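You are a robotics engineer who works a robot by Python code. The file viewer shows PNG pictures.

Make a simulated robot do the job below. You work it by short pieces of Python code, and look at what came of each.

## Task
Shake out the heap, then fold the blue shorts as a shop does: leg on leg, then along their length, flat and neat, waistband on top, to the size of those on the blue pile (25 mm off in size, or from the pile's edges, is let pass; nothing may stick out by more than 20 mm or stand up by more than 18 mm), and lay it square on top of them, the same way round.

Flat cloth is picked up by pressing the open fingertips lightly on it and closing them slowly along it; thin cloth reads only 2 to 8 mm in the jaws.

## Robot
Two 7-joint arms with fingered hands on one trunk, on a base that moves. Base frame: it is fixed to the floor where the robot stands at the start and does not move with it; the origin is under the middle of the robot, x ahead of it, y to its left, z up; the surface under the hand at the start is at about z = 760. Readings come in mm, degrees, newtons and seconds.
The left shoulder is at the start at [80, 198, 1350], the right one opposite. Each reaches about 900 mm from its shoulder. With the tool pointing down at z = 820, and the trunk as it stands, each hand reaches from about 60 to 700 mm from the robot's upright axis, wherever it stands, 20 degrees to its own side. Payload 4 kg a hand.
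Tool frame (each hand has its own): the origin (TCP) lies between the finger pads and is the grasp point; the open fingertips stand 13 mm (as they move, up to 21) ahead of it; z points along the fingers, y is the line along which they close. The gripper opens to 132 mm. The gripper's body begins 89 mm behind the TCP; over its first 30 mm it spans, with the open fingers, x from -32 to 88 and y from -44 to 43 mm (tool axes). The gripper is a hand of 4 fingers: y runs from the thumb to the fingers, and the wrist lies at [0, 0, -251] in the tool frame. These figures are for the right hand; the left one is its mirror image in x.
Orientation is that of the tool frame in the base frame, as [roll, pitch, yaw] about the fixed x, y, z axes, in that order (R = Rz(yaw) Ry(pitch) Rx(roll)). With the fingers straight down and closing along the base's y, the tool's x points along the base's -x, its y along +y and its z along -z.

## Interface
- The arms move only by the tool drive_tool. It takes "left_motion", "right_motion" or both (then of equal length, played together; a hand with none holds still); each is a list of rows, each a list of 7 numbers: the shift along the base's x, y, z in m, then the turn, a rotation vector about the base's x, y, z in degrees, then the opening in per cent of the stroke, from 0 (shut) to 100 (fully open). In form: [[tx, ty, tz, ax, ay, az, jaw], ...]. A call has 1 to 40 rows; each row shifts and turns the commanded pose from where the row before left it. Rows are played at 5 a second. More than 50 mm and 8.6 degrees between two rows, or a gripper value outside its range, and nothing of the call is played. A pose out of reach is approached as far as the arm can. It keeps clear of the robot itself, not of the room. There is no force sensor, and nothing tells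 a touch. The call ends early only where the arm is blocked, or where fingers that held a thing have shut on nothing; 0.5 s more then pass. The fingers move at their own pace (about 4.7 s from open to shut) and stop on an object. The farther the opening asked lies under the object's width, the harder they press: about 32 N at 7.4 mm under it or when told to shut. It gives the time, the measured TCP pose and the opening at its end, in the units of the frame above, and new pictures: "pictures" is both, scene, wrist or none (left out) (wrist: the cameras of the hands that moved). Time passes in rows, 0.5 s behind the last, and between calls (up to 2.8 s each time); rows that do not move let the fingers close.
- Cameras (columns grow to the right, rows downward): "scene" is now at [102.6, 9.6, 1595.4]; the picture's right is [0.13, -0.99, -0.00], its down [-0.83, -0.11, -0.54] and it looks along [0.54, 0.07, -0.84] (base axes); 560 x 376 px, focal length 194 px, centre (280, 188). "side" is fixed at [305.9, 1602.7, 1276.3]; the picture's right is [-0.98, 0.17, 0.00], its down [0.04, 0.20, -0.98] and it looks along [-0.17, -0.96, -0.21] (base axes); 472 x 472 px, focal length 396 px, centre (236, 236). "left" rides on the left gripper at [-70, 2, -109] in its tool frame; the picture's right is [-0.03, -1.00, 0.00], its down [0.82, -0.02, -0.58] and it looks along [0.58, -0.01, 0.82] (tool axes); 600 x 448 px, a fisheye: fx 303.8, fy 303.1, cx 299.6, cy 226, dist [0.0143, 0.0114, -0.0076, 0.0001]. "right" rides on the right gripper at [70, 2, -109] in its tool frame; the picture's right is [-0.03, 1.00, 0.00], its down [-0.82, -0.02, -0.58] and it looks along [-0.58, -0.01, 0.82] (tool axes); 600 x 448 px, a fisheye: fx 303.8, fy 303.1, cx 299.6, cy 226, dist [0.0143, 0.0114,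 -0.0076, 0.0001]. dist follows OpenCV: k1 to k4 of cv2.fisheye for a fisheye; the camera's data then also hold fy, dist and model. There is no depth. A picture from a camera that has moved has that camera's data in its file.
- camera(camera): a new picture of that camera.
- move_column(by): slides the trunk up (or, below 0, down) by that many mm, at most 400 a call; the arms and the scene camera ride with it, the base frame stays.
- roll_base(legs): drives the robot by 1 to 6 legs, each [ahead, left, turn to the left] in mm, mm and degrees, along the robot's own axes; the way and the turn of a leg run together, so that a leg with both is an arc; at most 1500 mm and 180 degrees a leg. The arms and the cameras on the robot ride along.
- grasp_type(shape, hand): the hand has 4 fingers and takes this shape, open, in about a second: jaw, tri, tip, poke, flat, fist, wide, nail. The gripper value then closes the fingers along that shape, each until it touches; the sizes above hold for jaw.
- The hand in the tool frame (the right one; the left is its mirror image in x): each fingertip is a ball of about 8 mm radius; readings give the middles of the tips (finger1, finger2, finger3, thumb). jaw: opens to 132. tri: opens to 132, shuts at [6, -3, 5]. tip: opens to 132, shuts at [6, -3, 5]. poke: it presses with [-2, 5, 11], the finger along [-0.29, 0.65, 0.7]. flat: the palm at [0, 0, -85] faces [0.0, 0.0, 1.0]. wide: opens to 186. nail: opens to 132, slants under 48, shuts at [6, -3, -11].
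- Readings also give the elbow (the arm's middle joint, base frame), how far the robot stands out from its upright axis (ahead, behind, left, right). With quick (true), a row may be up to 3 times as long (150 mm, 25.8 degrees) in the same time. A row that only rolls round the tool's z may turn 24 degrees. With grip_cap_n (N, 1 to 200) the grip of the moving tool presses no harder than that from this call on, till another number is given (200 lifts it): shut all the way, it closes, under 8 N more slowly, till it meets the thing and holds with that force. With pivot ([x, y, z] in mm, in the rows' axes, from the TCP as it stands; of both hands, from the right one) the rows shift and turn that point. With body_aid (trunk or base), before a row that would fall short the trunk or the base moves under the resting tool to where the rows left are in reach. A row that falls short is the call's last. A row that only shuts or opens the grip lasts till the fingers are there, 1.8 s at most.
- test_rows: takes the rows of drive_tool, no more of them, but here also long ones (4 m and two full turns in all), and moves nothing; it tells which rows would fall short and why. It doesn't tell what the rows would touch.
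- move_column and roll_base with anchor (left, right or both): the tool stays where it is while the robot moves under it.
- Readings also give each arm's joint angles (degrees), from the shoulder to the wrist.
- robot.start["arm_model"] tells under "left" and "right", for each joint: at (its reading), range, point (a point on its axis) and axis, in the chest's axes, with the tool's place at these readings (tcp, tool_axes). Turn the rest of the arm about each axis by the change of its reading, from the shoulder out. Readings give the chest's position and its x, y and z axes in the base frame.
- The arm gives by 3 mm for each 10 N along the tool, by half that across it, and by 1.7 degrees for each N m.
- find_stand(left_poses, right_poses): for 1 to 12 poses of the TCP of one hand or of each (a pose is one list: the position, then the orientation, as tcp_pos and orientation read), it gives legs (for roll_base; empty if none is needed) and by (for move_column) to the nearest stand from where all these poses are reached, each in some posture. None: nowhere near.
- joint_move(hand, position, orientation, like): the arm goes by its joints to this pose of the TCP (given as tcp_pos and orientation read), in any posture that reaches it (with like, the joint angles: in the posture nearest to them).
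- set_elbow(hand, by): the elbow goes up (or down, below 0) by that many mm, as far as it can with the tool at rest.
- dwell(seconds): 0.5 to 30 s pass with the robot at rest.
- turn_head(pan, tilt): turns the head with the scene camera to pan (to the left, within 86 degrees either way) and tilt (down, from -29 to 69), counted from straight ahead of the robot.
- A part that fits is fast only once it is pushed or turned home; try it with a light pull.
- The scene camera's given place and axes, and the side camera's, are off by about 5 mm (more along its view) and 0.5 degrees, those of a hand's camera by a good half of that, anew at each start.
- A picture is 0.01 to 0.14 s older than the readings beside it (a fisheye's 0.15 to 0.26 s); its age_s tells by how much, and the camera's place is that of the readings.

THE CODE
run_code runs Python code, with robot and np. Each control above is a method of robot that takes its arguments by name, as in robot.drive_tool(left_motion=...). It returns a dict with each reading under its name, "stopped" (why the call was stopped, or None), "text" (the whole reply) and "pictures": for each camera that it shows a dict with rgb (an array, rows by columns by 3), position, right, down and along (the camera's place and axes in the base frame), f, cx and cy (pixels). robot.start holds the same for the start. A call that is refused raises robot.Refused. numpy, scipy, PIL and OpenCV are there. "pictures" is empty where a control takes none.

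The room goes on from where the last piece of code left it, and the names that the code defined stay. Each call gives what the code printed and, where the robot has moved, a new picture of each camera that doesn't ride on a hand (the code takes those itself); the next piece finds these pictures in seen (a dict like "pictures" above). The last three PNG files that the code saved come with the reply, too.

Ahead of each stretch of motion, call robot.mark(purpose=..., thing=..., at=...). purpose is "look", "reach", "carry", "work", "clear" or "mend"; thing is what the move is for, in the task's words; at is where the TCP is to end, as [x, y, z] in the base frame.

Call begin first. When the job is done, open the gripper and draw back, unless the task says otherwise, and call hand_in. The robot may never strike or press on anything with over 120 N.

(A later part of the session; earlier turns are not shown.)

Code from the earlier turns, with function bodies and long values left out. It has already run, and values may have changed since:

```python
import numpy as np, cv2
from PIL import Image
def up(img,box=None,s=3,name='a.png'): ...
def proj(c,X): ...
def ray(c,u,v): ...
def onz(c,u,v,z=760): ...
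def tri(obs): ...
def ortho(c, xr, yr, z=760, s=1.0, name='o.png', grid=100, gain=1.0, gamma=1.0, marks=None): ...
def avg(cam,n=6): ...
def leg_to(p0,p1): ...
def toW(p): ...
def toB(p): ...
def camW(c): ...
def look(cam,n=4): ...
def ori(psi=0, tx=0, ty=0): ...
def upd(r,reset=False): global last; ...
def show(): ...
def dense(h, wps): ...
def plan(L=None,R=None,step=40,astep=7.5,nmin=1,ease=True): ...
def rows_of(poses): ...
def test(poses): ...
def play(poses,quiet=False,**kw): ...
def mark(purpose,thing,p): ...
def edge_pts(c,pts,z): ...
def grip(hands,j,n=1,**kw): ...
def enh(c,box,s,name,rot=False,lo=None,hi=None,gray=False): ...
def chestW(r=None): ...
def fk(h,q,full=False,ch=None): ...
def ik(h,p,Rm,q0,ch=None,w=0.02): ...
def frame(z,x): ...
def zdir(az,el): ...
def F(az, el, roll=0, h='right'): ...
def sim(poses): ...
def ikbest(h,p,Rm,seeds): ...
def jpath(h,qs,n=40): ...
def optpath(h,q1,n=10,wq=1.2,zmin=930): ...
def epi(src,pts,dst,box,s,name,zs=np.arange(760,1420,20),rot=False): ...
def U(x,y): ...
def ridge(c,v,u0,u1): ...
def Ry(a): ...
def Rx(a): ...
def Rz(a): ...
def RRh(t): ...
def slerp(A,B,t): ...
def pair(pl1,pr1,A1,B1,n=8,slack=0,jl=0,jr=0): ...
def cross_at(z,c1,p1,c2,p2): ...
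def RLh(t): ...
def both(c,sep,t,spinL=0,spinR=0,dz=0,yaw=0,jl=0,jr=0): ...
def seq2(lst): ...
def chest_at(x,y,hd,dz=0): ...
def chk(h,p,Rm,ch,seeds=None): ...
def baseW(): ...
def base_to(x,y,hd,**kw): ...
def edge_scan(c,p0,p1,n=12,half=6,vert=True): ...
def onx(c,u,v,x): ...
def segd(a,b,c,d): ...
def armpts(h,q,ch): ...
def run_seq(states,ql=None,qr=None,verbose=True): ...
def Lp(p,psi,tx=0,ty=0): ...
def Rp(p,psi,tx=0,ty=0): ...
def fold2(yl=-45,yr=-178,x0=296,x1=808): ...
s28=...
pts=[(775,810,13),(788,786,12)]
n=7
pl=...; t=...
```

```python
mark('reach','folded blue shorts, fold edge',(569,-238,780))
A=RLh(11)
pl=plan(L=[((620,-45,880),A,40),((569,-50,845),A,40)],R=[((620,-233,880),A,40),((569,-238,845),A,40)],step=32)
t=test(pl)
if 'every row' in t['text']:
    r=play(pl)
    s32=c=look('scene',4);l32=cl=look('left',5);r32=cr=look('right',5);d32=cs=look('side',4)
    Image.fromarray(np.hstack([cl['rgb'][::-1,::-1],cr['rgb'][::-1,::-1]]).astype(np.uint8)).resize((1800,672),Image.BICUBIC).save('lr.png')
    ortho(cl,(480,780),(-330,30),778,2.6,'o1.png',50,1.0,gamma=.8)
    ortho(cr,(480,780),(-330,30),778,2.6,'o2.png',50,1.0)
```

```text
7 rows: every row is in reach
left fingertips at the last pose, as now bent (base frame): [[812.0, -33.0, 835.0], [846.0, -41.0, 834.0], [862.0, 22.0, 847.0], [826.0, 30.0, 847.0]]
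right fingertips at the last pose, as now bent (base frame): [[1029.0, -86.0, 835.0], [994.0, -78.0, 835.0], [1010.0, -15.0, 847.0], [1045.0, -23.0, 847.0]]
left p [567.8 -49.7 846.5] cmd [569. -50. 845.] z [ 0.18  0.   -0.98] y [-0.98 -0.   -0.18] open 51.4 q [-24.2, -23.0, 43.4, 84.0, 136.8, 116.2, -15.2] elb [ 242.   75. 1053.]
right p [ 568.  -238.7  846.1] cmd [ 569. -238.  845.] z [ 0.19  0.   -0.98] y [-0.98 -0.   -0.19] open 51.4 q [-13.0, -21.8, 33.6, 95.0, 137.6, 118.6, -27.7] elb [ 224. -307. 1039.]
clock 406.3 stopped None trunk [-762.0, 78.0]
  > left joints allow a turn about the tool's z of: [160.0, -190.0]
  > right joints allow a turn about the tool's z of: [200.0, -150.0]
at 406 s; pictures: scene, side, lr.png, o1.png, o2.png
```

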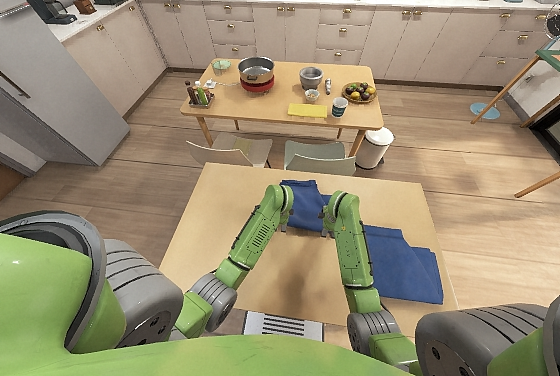

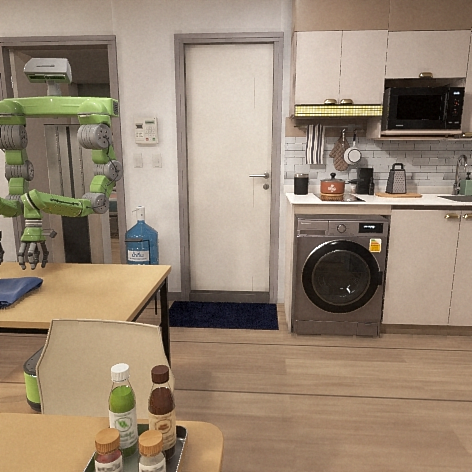

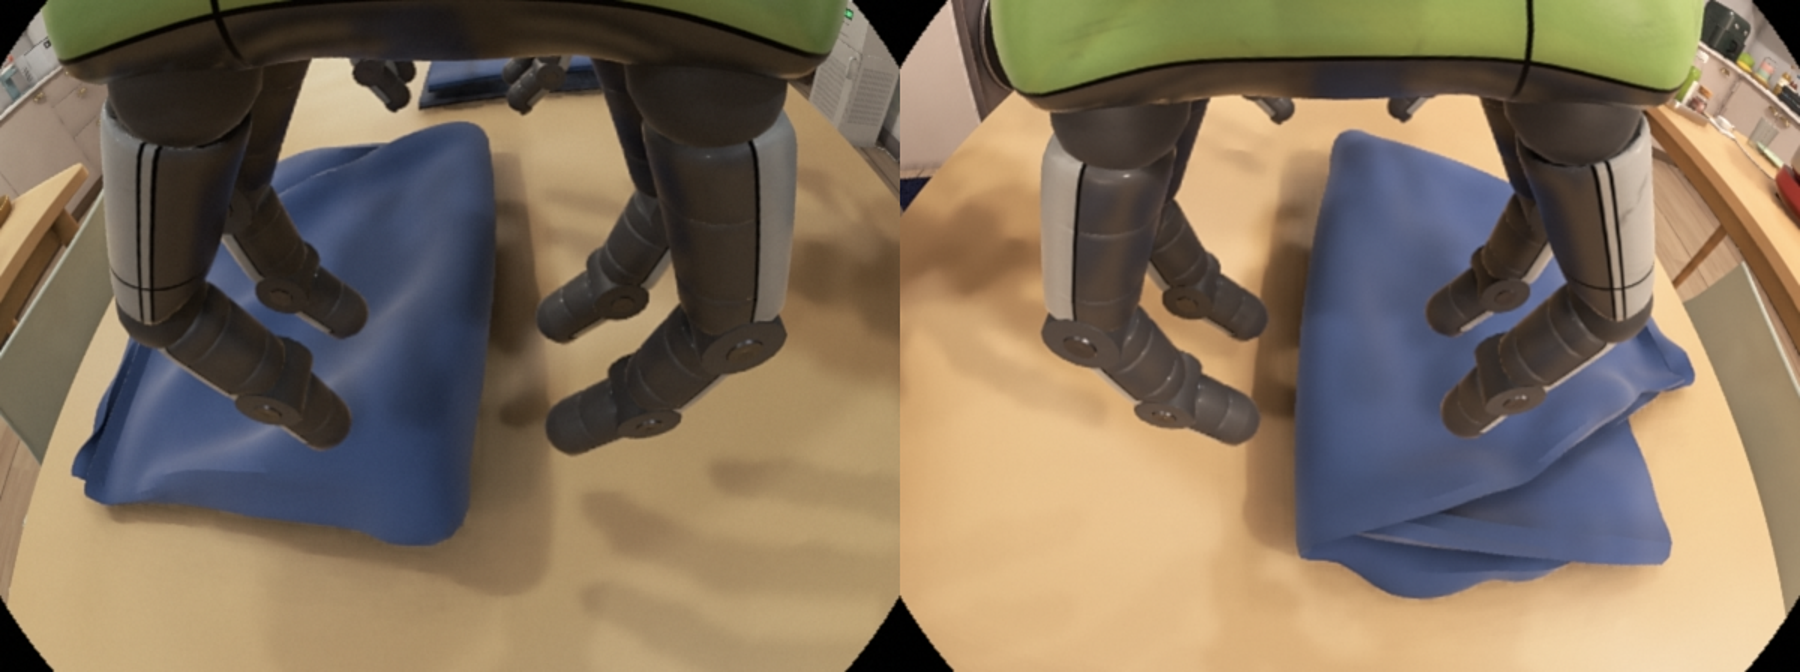

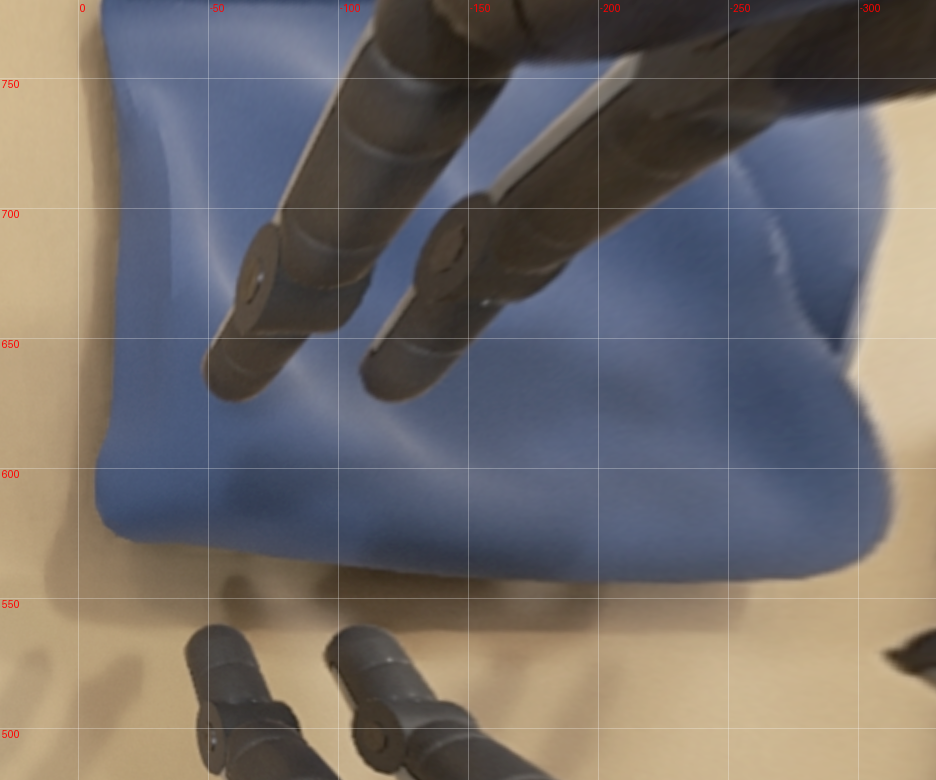

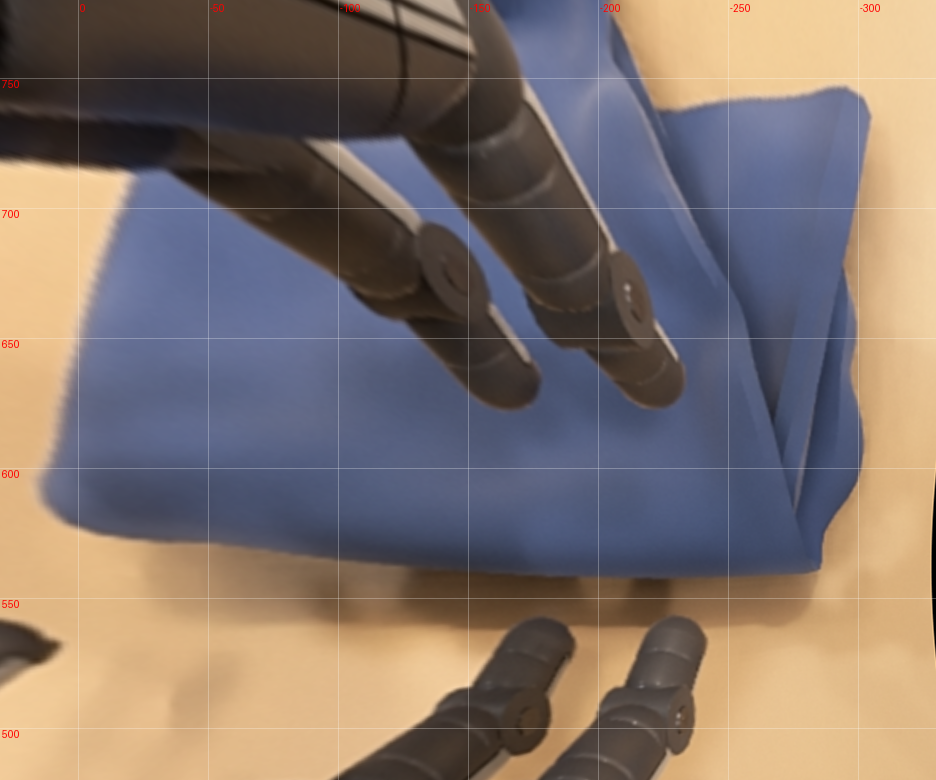

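```python
A=RLh(11)
xl,xr,yl,yr=582,571,-50,-238
pl=plan(L=[((xl,yl,815),A,39),((xl,yl,792),A,39)],R=[((xr,yr,815),A,39),((xr,yr,792),A,39)],step=14)
for z in (784,780,777.5):
    pl['left'].append((np.array([xl,yl,z],float),A,39)); pl['right'].append((np.array([xr,yr,z],float),A,39))
t=test(pl)
if 'every row' in t['text']:
    r=play(pl)
    cl=look('left',3);cr=look('right',3)
    Image.fromarray(np.hstack([cl['rgb'][::-1,::-1],cr['rgb'][::-1,::-1]]).astype(np.uint8)).resize((1800,672),Image.BICUBIC).save('lr.png')
    print([l for l in last['text'].split('\n') if 'tip' in l])
```

```text
8 rows: every row is in reach
left fingertips at the last pose, as now bent (base frame): [[814.0, -21.0, 767.0], [849.0, -30.0, 767.0], [865.0, 35.0, 779.0], [829.0, 44.0, 779.0]]
right fingertips at the last pose, as now bent (base frame): [[1030.0, -85.0, 767.0], [995.0, -77.0, 767.0], [1010.0, -12.0, 780.0], [1045.0, -20.0, 780.0]]
left p [580.8 -50.5 780.3] cmd [582.  -50.  777.5] z [ 0.18 -0.   -0.98] y [-0.98 -0.   -0.18] open 51.4 q [-23.3, -16.2, 33.6, 76.8, 144.3, 101.6, -8.1] elb [ 253.   72. 1042.]
right p [ 570.5 -238.4  780.2] cmd [ 571.  -238.   777.5] z [ 0.19  0.   -0.98] y [-0.98 -0.   -0.19] open 51.4 q [-12.9, -17.7, 24.9, 88.9, 145.4, 103.4, -19.6] elb [ 223. -307. 1030.]
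clock 408.3 stopped None trunk [-762.0, 78.0]
  > left joints allow a turn about the tool's z of: [170.0, -180.0]
  > right joints allow a turn about the tool's z of: [190.0, -150.0]
['left_fingertips: [[-17.8, 34.0, 5.6], [18.5, 33.8, 4.8], [17.9, -33.4, 4.9], [-19.1, -34.4, 4.7]]', 'right_fingertips: [[17.8, 33.7, 5.0], [-17.9, 34.2, 4.8], [-17.6, -33.3, 4.6], [18.1, -33.9, 5.1]]']
at 408 s; pictures: scene, side, lr.png
```

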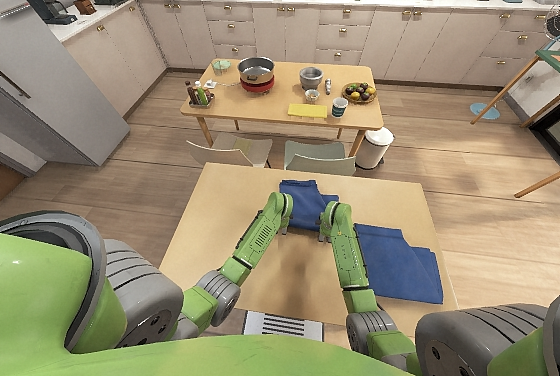

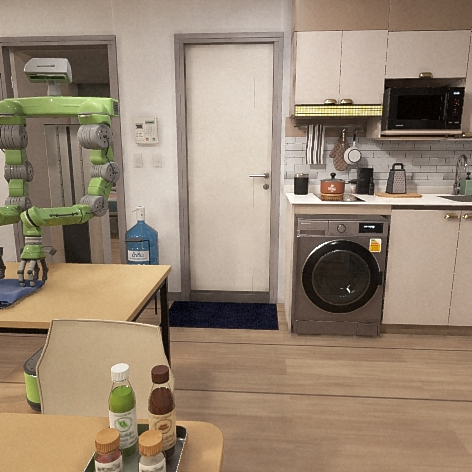

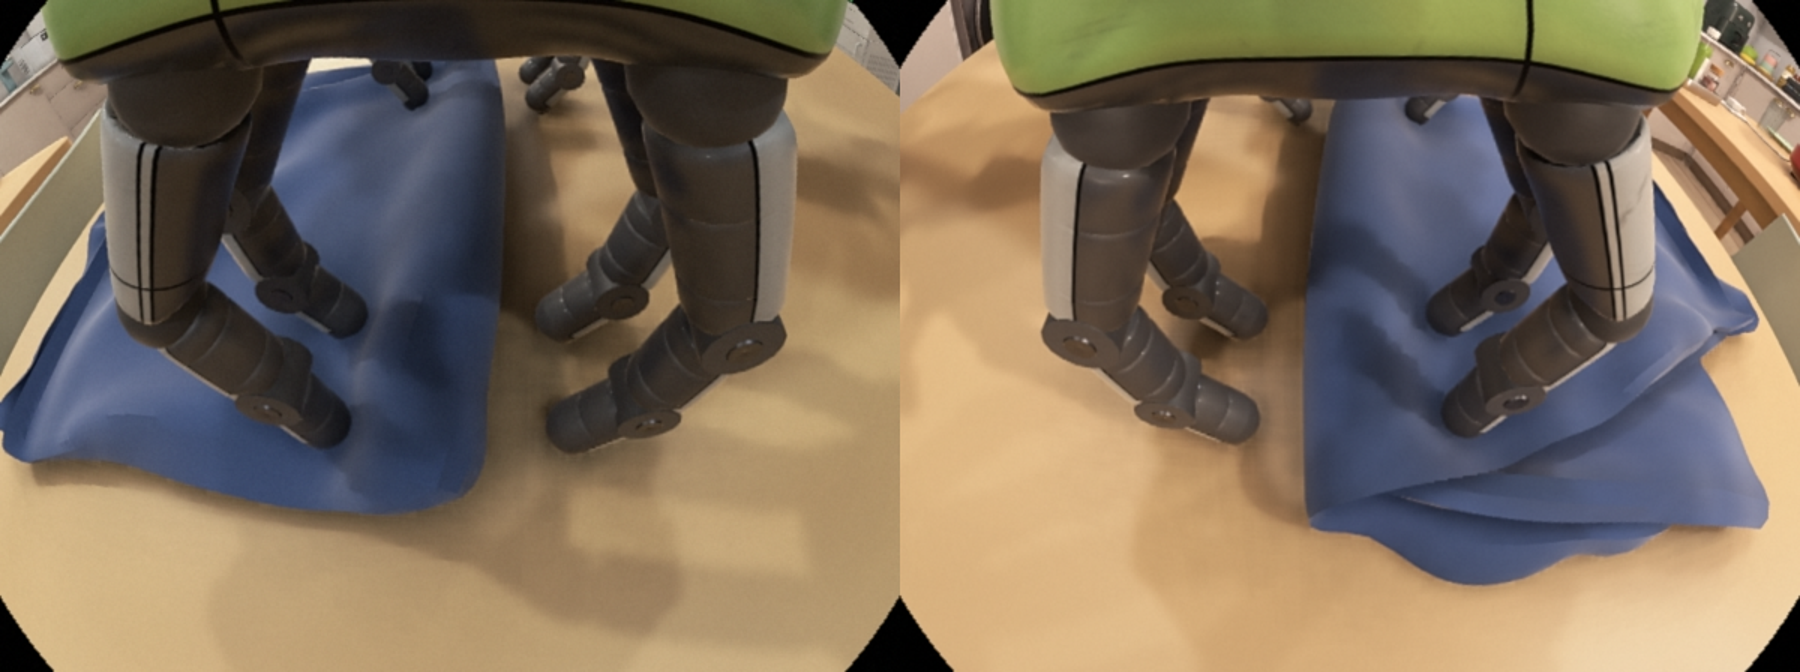

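```python
pl={'left':[],'right':[]}
for i in range(1,11):
    u=min(i/6,1); j=max(39-4.3*i,0)
    pl['left'].append((np.array([xl+15*u,yl,777.5-2.5*u]),A,j))
    pl['right'].append((np.array([xr+15*u,yr,777.5-2.5*u]),A,j))
r=play(pl)
cl=look('left',3);cr=look('right',3)
Image.fromarray(np.hstack([cl['rgb'][::-1,::-1],cr['rgb'][::-1,::-1]]).astype(np.uint8)).resize((1800,672),Image.BICUBIC).save('lr.png')
print([l for l in last['text'].split('\n') if 'tip' in l])
```

```text
left p [594.5 -51.6 781.6] cmd [597. -50. 775.] z [ 0.19 -0.01 -0.98] y [-0.98 -0.   -0.19] open 17.8 q [-22.4, -13.6, 33.0, 74.6, 144.9, 101.0, -8.7] elb [ 265.   67. 1043.]
right p [ 583.7 -238.3  780. ] cmd [ 586. -238.  775.] z [ 0.19  0.   -0.98] y [-0.98 -0.   -0.19] open 17.5 q [-12.4, -15.1, 24.5, 86.5, 145.8, 102.9, -20.0] elb [ 236. -305. 1030.]
clock 410.6 stopped None trunk [-762.0, 78.0]
  > left joints allow a turn about the tool's z of: [170.0, -180.0]
  > right joints allow a turn about the tool's z of: [190.0, -150.0]
['left_fingertips: [[-18.4, 8.6, -0.3], [17.2, 9.2, 1.1], [17.8, -10.5, 1.8], [-18.2, -11.6, 3.0]]', 'right_fingertips: [[17.5, 7.8, 0.8], [-18.0, 10.0, 0.7], [-17.9, -9.2, 1.6], [18.5, -11.0, 3.3]]']
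at 411 s; pictures: scene, side, lr.png
```

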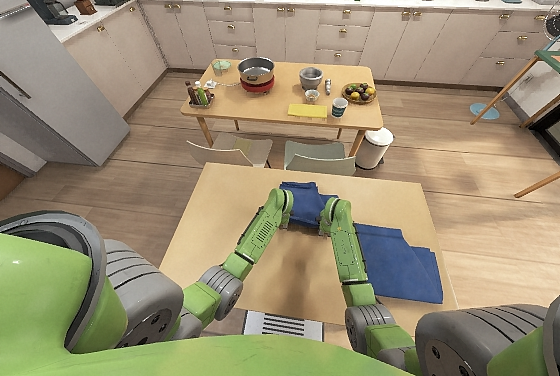

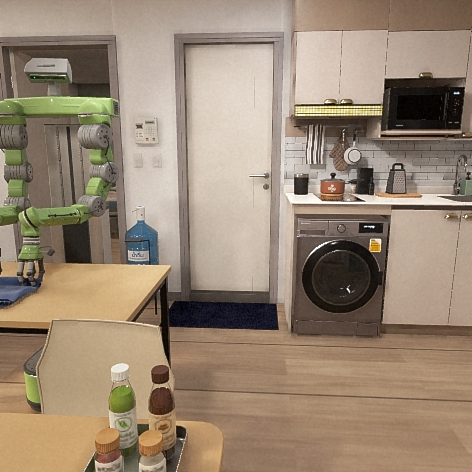

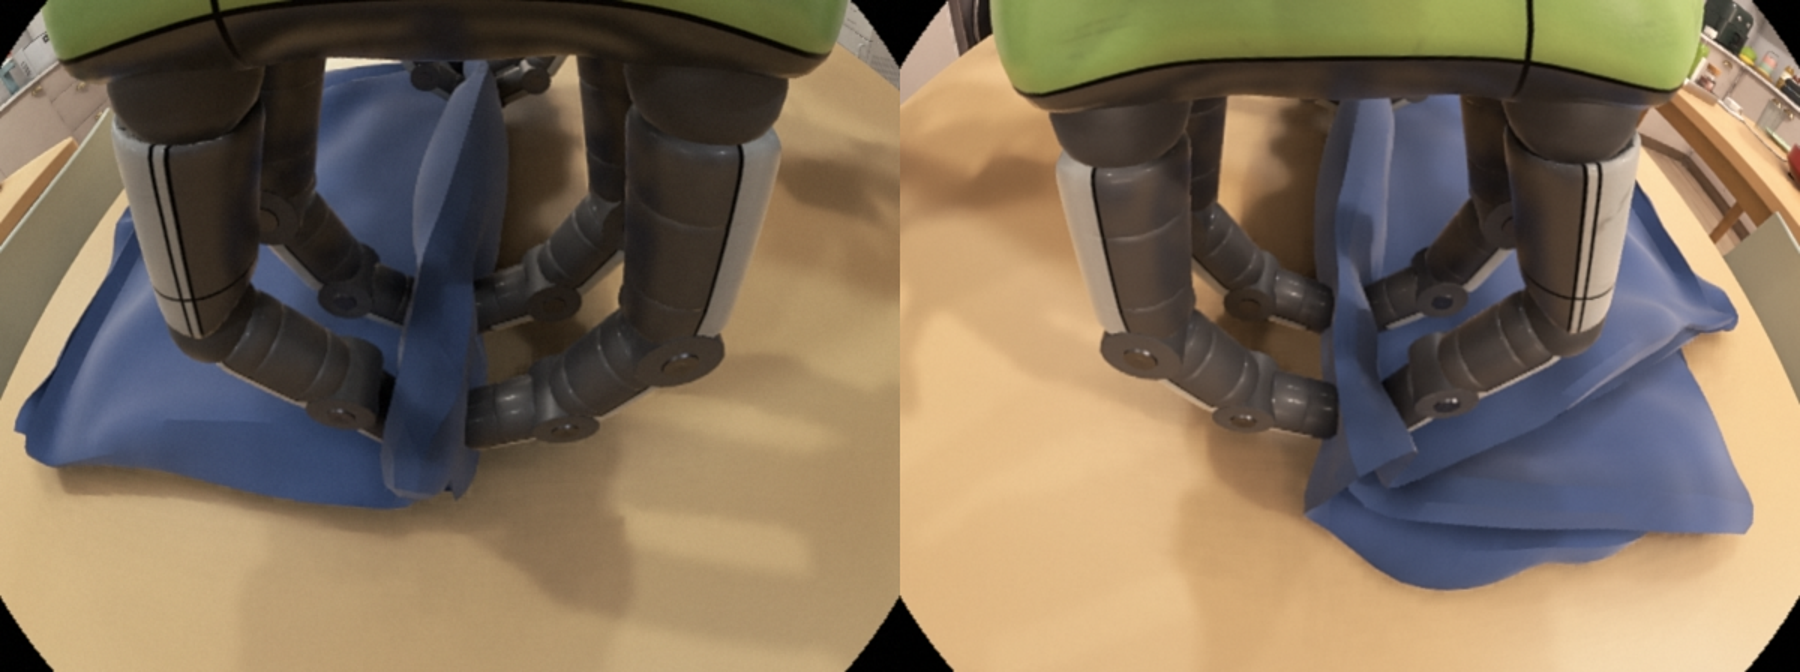

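```python
mark('carry','folded blue shorts, onto the blue pile',(368,-598,808))
pl=plan(L=[((597,-50,800),A,0),((610,-50,850),A,0)],R=[((586,-238,800),A,0),((599,-238,850),A,0)],step=16)
t=test(pl)
if 'every row' in t['text']:
    r=play(pl)
    cl=look('left',5);cr=look('right',5)
    Image.fromarray(np.hstack([cl['rgb'][::-1,::-1],cr['rgb'][::-1,::-1]]).astype(np.uint8)).resize((1800,672),Image.BICUBIC).save('lr.png')
    enh(cr,(160,20,380,260),4.5,'r.png',rot=True)
    enh(cl,(220,40,440,260),4.5,'l.png',rot=True)
```

```text
6 rows: every row is in reach
left fingertips at the last pose, as now bent (base frame): [[827.0, 30.0, 849.0], [862.0, 21.0, 848.0], [866.0, 40.0, 851.0], [831.0, 49.0, 850.0]]
right fingertips at the last pose, as now bent (base frame): [[1042.0, -34.0, 848.0], [1007.0, -27.0, 848.0], [1011.0, -9.0, 851.0], [1047.0, -16.0, 850.0]]
left p [609.4 -50.8 850.8] cmd [610. -50. 850.] z [ 0.18  0.   -0.98] y [-0.98 -0.   -0.18] open 17.1 q [-21.7, -15.0, 42.0, 77.5, 137.3, 116.2, -17.6] elb [ 279.   63. 1057.]
right p [ 598.5 -238.2  851. ] cmd [ 599. -238.  850.] z [ 0.19  0.   -0.98] y [-0.98 -0.   -0.19] open 17.1 q [-12.0, -16.3, 33.6, 90.2, 137.3, 119.5, -29.3] elb [ 254. -301. 1042.]
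clock 412.4 stopped None trunk [-762.0, 78.0]
  > left joints allow a turn about the tool's z of: [160.0, -190.0]
  > right joints allow a turn about the tool's z of: [200.0, -150.0]
at 412 s; pictures: scene, side, lr.png, r.png, l.png
```

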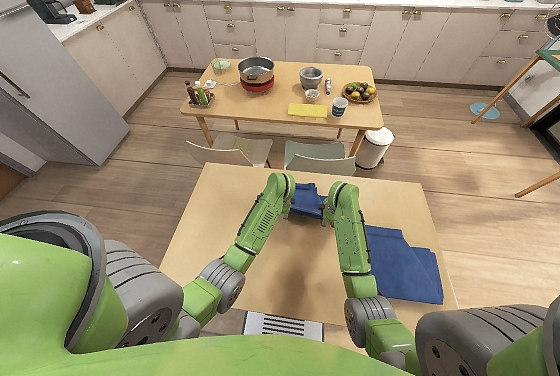

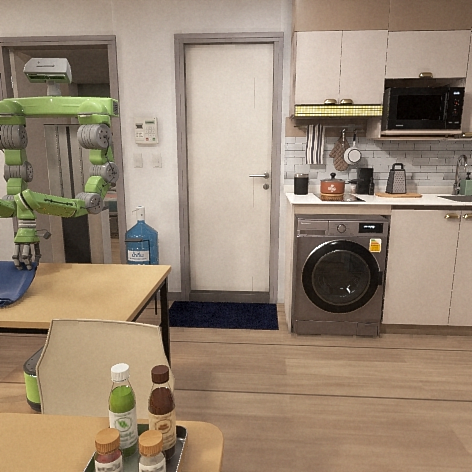

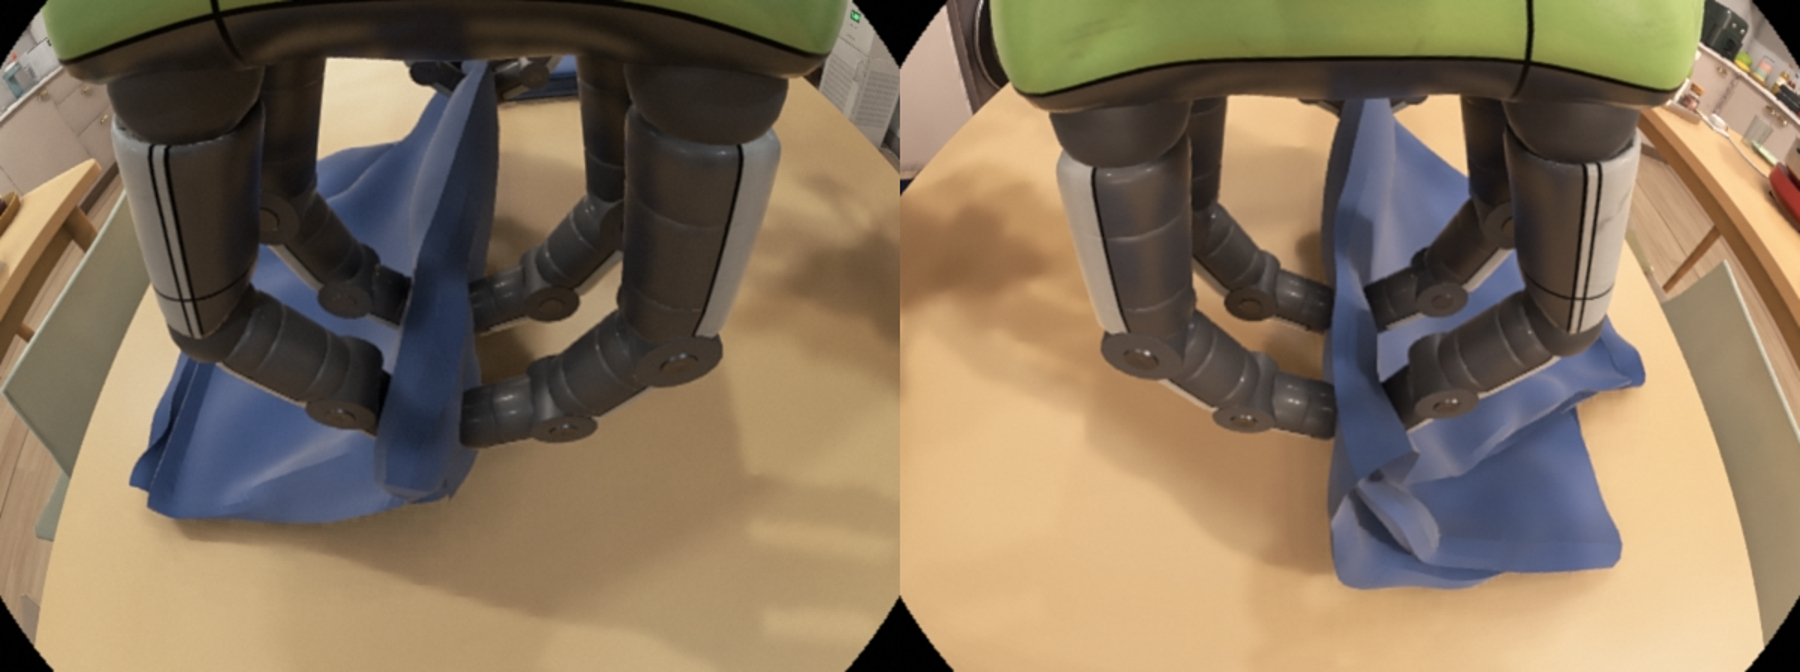

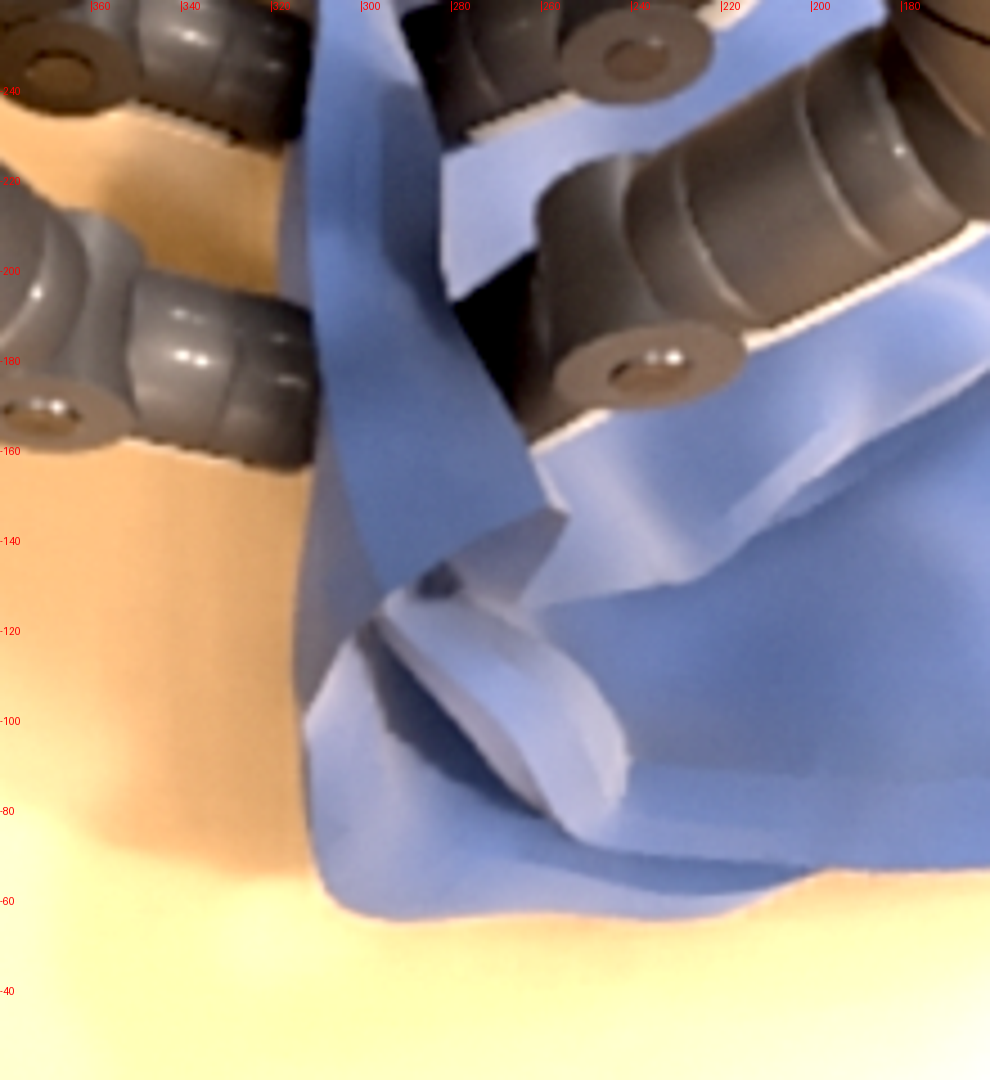

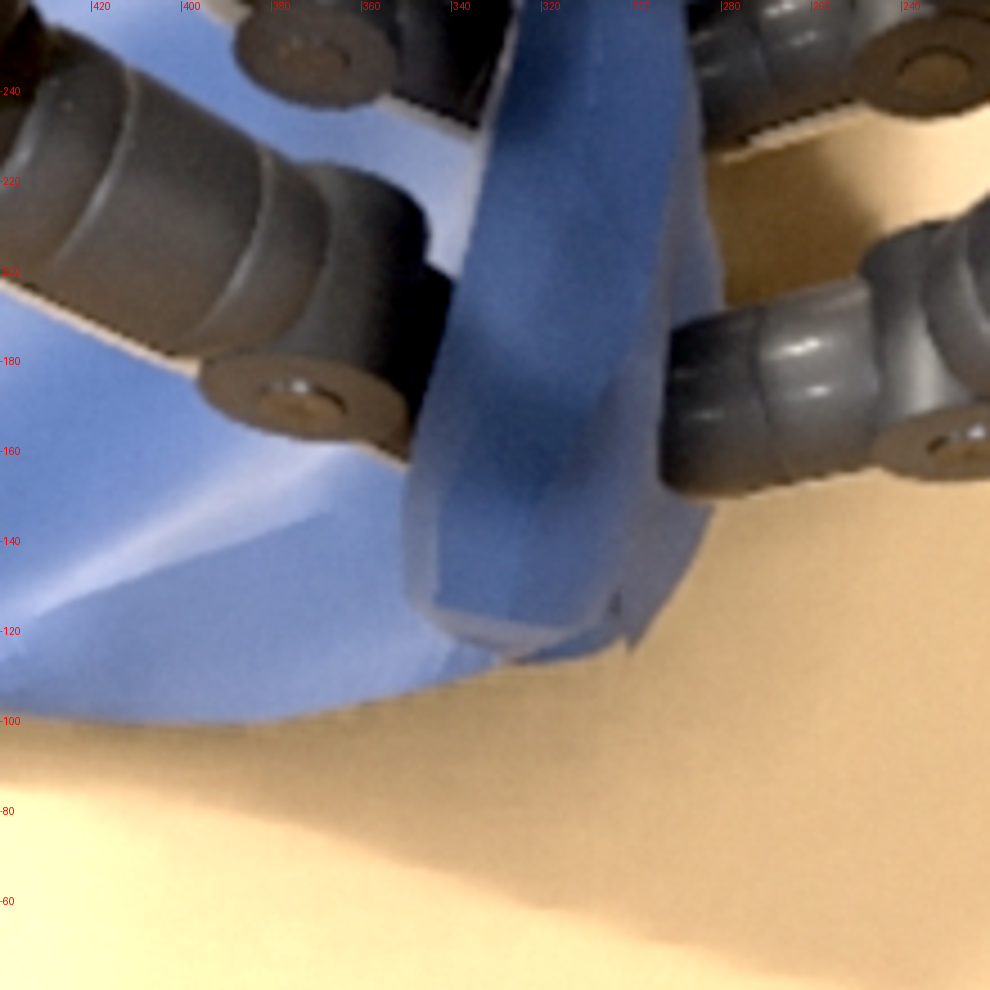

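```python
pl=plan(L=[((640,-50,920),RLh(12),0),((668,-50,975),RLh(14),0)],R=[((629,-238,920),RLh(12),0),((657,-238,975),RLh(14),0)],step=18)
t=test(pl)
if 'every row' in t['text']:
    r=play(pl)
    cl=look('left',5);cr=look('right',5);cs=look('side',4)
    Image.fromarray(np.hstack([cl['rgb'][::-1,::-1],cr['rgb'][::-1,::-1]]).astype(np.uint8)).resize((1800,672),Image.BICUBIC).save('lr.png')
    enh(cr,(180,20,380,220),5,'r.png',rot=True)
    Image.fromarray(cs['rgb'][200:320,0:120].astype(np.uint8)).resize((840,840),Image.BICUBIC).save('s.png')
```

```text
9 rows: every row is in reach
left fingertips at the last pose, as now bent (base frame): [[841.0, 87.0, 973.0], [876.0, 77.0, 972.0], [880.0, 96.0, 976.0], [845.0, 105.0, 975.0]]
right fingertips at the last pose, as now bent (base frame): [[1056.0, 22.0, 973.0], [1021.0, 29.0, 973.0], [1025.0, 48.0, 976.0], [1060.0, 41.0, 976.0]]
left p [667.6 -50.9 975.5] cmd [668. -50. 975.] z [ 0.24  0.01 -0.97] y [-0.97 -0.   -0.24] open 17.1 q [-19.6, -7.6, 56.5, 70.5, 124.2, 135.5, -33.0] elb [ 339.   43. 1103.]
right p [ 657.2 -239.   975.9] cmd [ 657. -238.  975.] z [ 0.24  0.   -0.97] y [-0.97 -0.   -0.24] open 16.8 q [-10.4, -9.7, 50.5, 82.6, 122.4, 141.7, -46.1] elb [ 325. -289. 1083.]
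clock 414.7 stopped None trunk [-762.0, 78.0]
  > left joints allow a turn about the tool's z of: [150.0, -220.0]
  > right joints allow a turn about the tool's z of: [230.0, -140.0]
at 416 s; pictures: scene, side, lr.png, r.png, s.png
```

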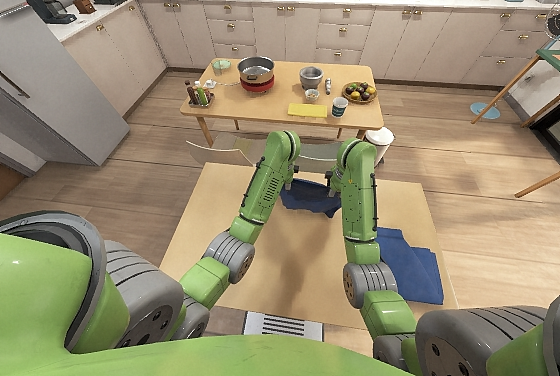

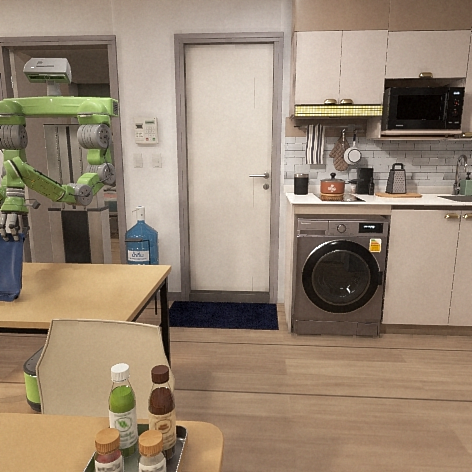

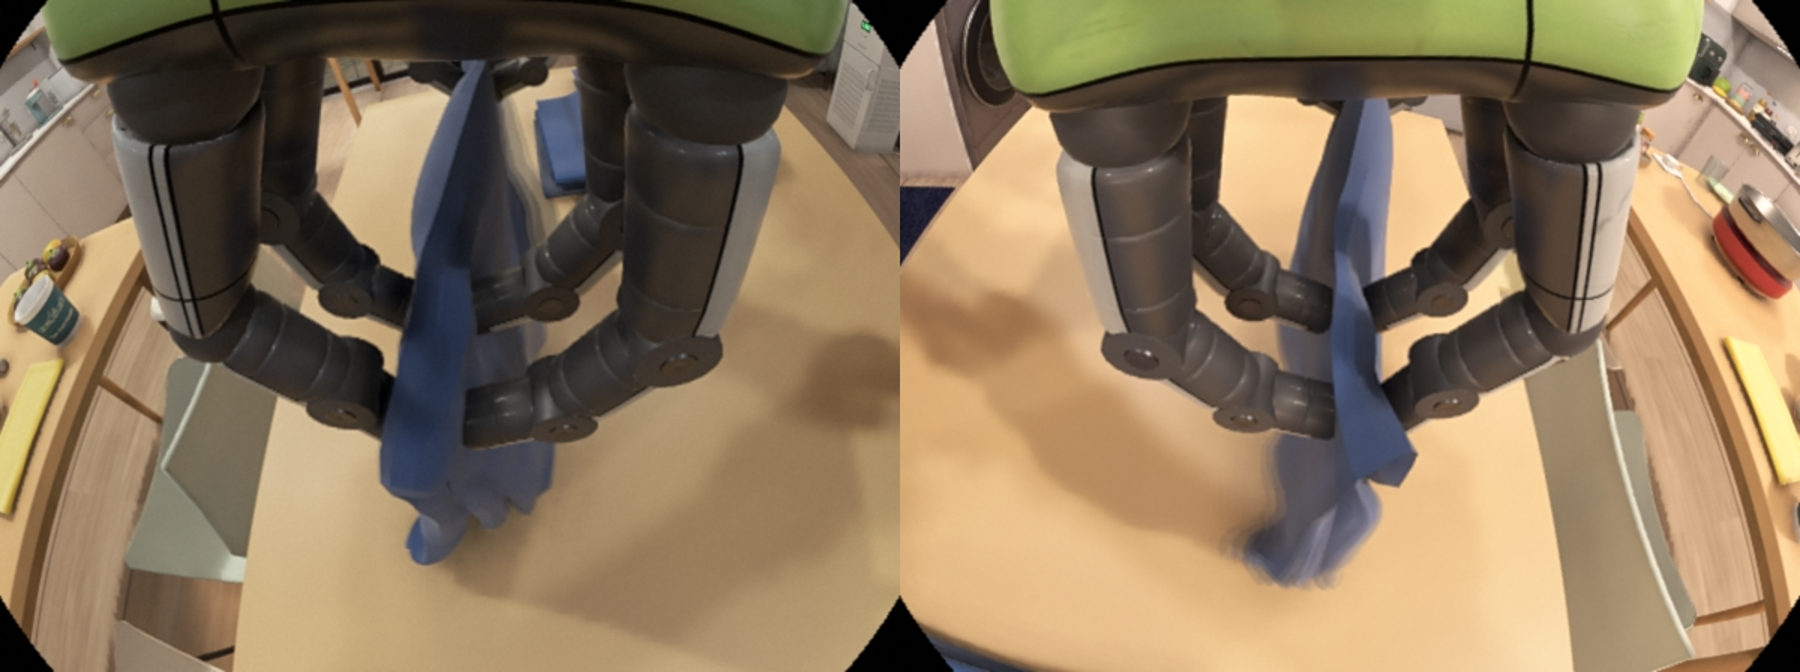

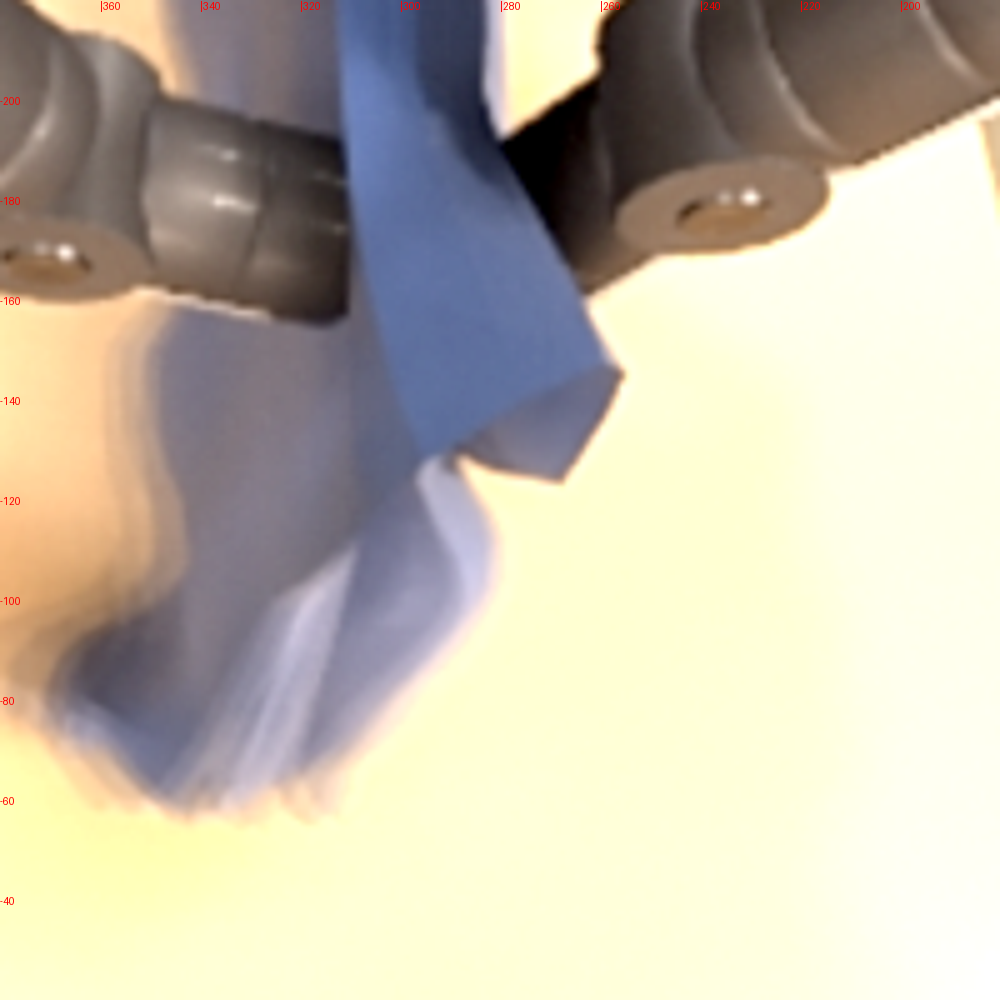

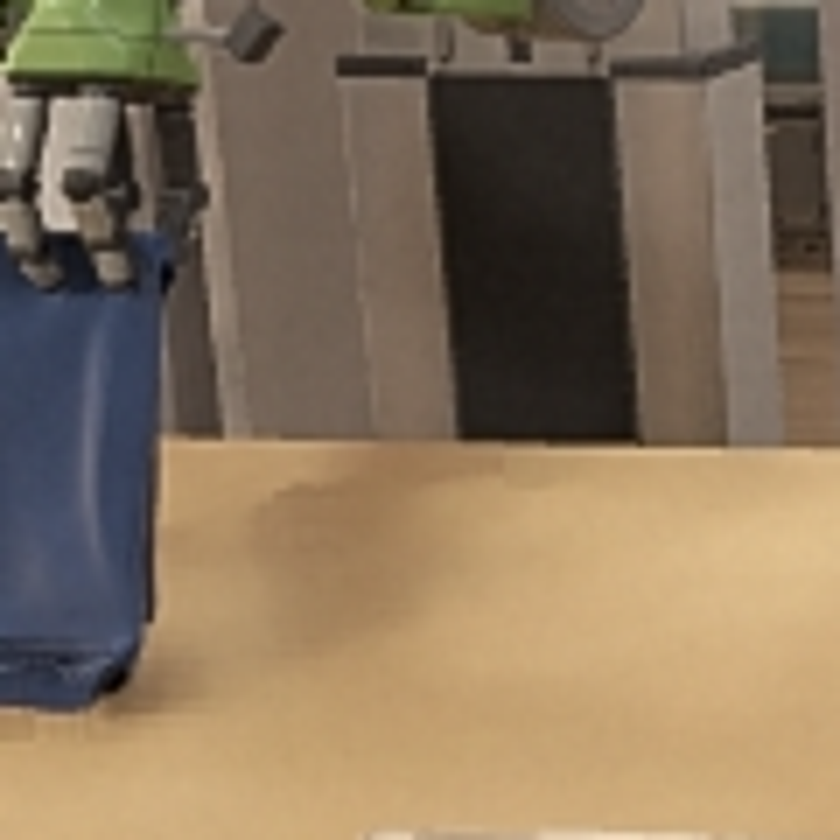

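```python
s33=c=look('scene',8); cr=look('right',2); cl=look('left',2)
enh(c,(265,160,365,235),10,'sc.png',lo=10,hi=110)
enh(cr,(200,20,420,420),2.6,'r.png',rot=True)
ortho(s28,(200,700),(-780,-330),787,2,'o1.png',50)
print(robot.start.get('stands out'))
```

```text
[450.0, 280.0, 280.0, 300.0]
at 418 s; pictures: sc.png, r.png, o1.png
```

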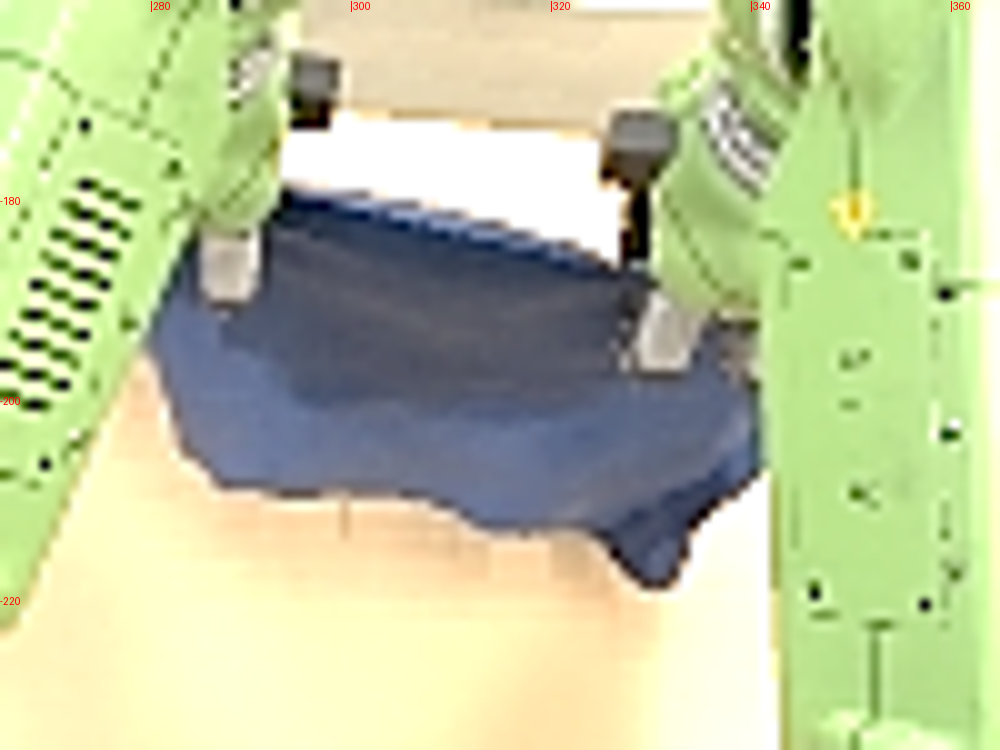

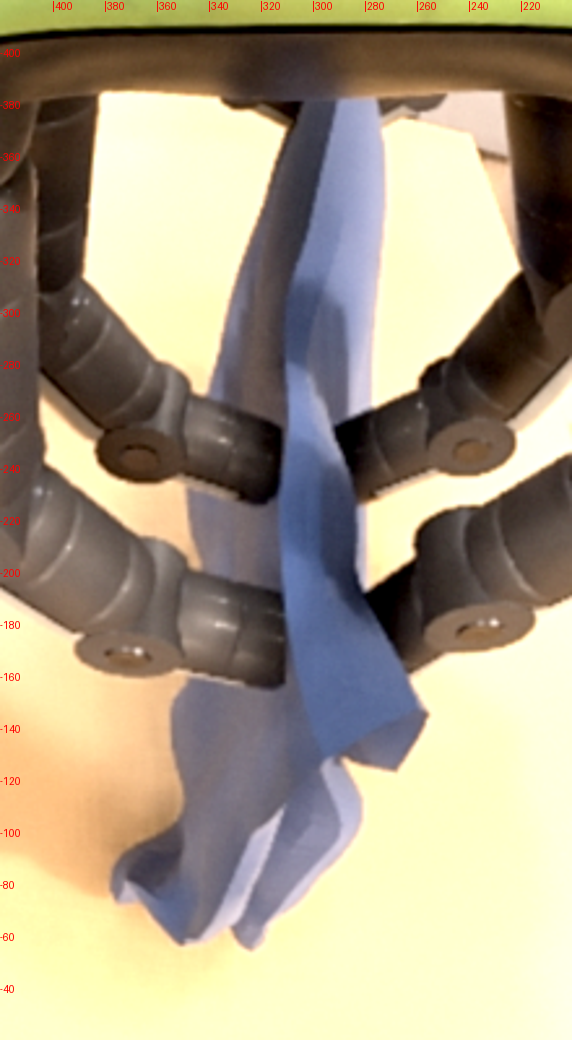

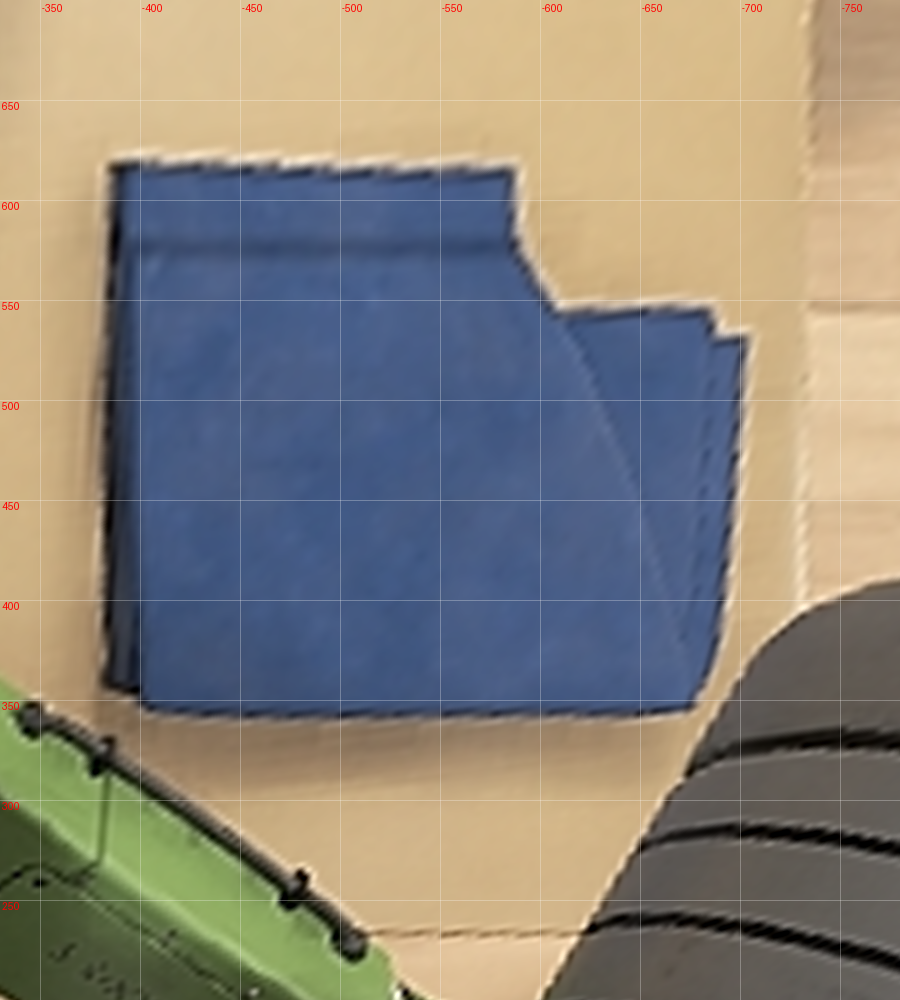

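```python
YL,YR=-411,-599
def laypath(xe=372,ze=809):
    pts=[(695,1065,18),(680,1028,18),(590,962,18),(500,900,17),(420,845,15),(xe,ze,13)]
    return [((np.array([x+6,YL,z],float),RLh(t),0),(np.array([x-4,YR,z],float),RLh(t),0)) for x,z,t in pts]
b0=(138.8,-110,0,0)
ql,qr=run_seq([(b0,(np.array([735,-180,1068.]),RLh(18),0),(np.array([725,-368,1068.]),RLh(18),0))])
run_seq([((100,-340,0,0),L,R_) for L,R_ in laypath()],ql,qr)
```

```text
[ 139 -110    0    0] L [ 735 -180 1068] [-31  23  47  52 120 135 -23] e0 ws516 | R [ 725 -368 1068] [  8   4  59  67 123 147 -66] e0 | gap 188
[ 100 -340    0    0] L [ 701 -411 1065] [-31  25  46  51 121 134 -23] e0 ws521 | R [ 691 -599 1065] [  8   5  57  67 124 146 -65] e0 | gap 188
[ 100 -340    0    0] L [ 686 -411 1028] [-32  20  44  56 123 130 -19] e0 ws513 | R [ 676 -599 1028] [  8   1  53  73 128 140 -61] e0 | gap 188
[ 100 -340    0    0] L [ 596 -411  962] [-38   0  46  72 122 130 -12] e0 ws458 | R [ 586 -599  962] [ 11 -19  49  93 134 133 -59] e0 | gap 187
[ 100 -340    0    0] L [ 506 -411  900] [-47 -13  42  84 124 125  -1] e0 ws425 | R [ 496 -599  900] [ 14 -35  41 108 143 121 -54] e0 | gap 185
[ 100 -340    0    0] L [ 426 -411  845] [-56 -21  36  90 127 119  13] e0 ws417 | R [ 416 -599  845] [ 20 -46  32 115 151 106 -53] e0 | gap 181
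[ 100 -340    0    0] L [ 378 -411  809] [-62 -23  32  91 130 115  22] e0 ws425 | R [ 368 -599  809] [ 25 -50  27 116 156  98 -55] e0 | gap 175
at 418 s; pictures: none, as the robot has not moved
```

```python
pl=plan(L=[((705,-55,1040),RLh(17),0),((728,-110,1068),RLh(18),0),((740,-181,1068),RLh(18),0)],R=[((694,-243,1040),RLh(17),0),((718,-298,1068),RLh(18),0),((730,-369,1068),RLh(18),0)],step=18)
t=test(pl)
if 'every row' in t['text']:
    r=play(pl,quiet=True)
    r=base_to(100,-340,0)
    cl=look('left',1);cr=look('right',1);c=look('scene',1)
    Image.fromarray(np.hstack([cl['rgb'][::-1,::-1],cr['rgb'][::-1,::-1]]).astype(np.uint8)).resize((1800,672),Image.BICUBIC).save('lr.png')
    enh(c,(240,130,420,320),5,'sc.png',lo=10,hi=130)
```

```text
13 rows: every row is in reach
left fingertips at the last pose, as now bent (base frame): [[985.0, 125.0, 1066.0], [1020.0, 116.0, 1065.0], [1024.0, 135.0, 1070.0], [990.0, 144.0, 1069.0]]
right fingertips at the last pose, as now bent (base frame): [[1201.0, 62.0, 1065.0], [1165.0, 69.0, 1065.0], [1170.0, 88.0, 1070.0], [1205.0, 81.0, 1069.0]]
leg [-3.850e+01 -2.301e+02  1.000e-01] -> [  98.  -344.8    0.4]
left p [ 702.2 -416.  1068.4] cmd [ 702.2 -416.  1068.4] z [ 0.3   0.01 -0.95] y [-0.95 -0.   -0.3 ] open 16.8 q [-31.2, 24.1, 47.3, 50.4, 119.7, 135.5, -23.3] elb [ 385. -271. 1180.]
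right p [ 692.3 -604.5 1068.1] cmd [ 692.3 -604.5 1068.1] z [ 0.31  0.01 -0.95] y [-0.95 -0.01 -0.31] open 16.8 q [8.0, 4.3, 58.9, 66.9, 123.4, 147.0, -66.2] elb [ 358. -567. 1141.]
clock 424.5 stopped None trunk [-762.0, 78.0]
at 425 s; pictures: scene, side, lr.png, sc.png
```

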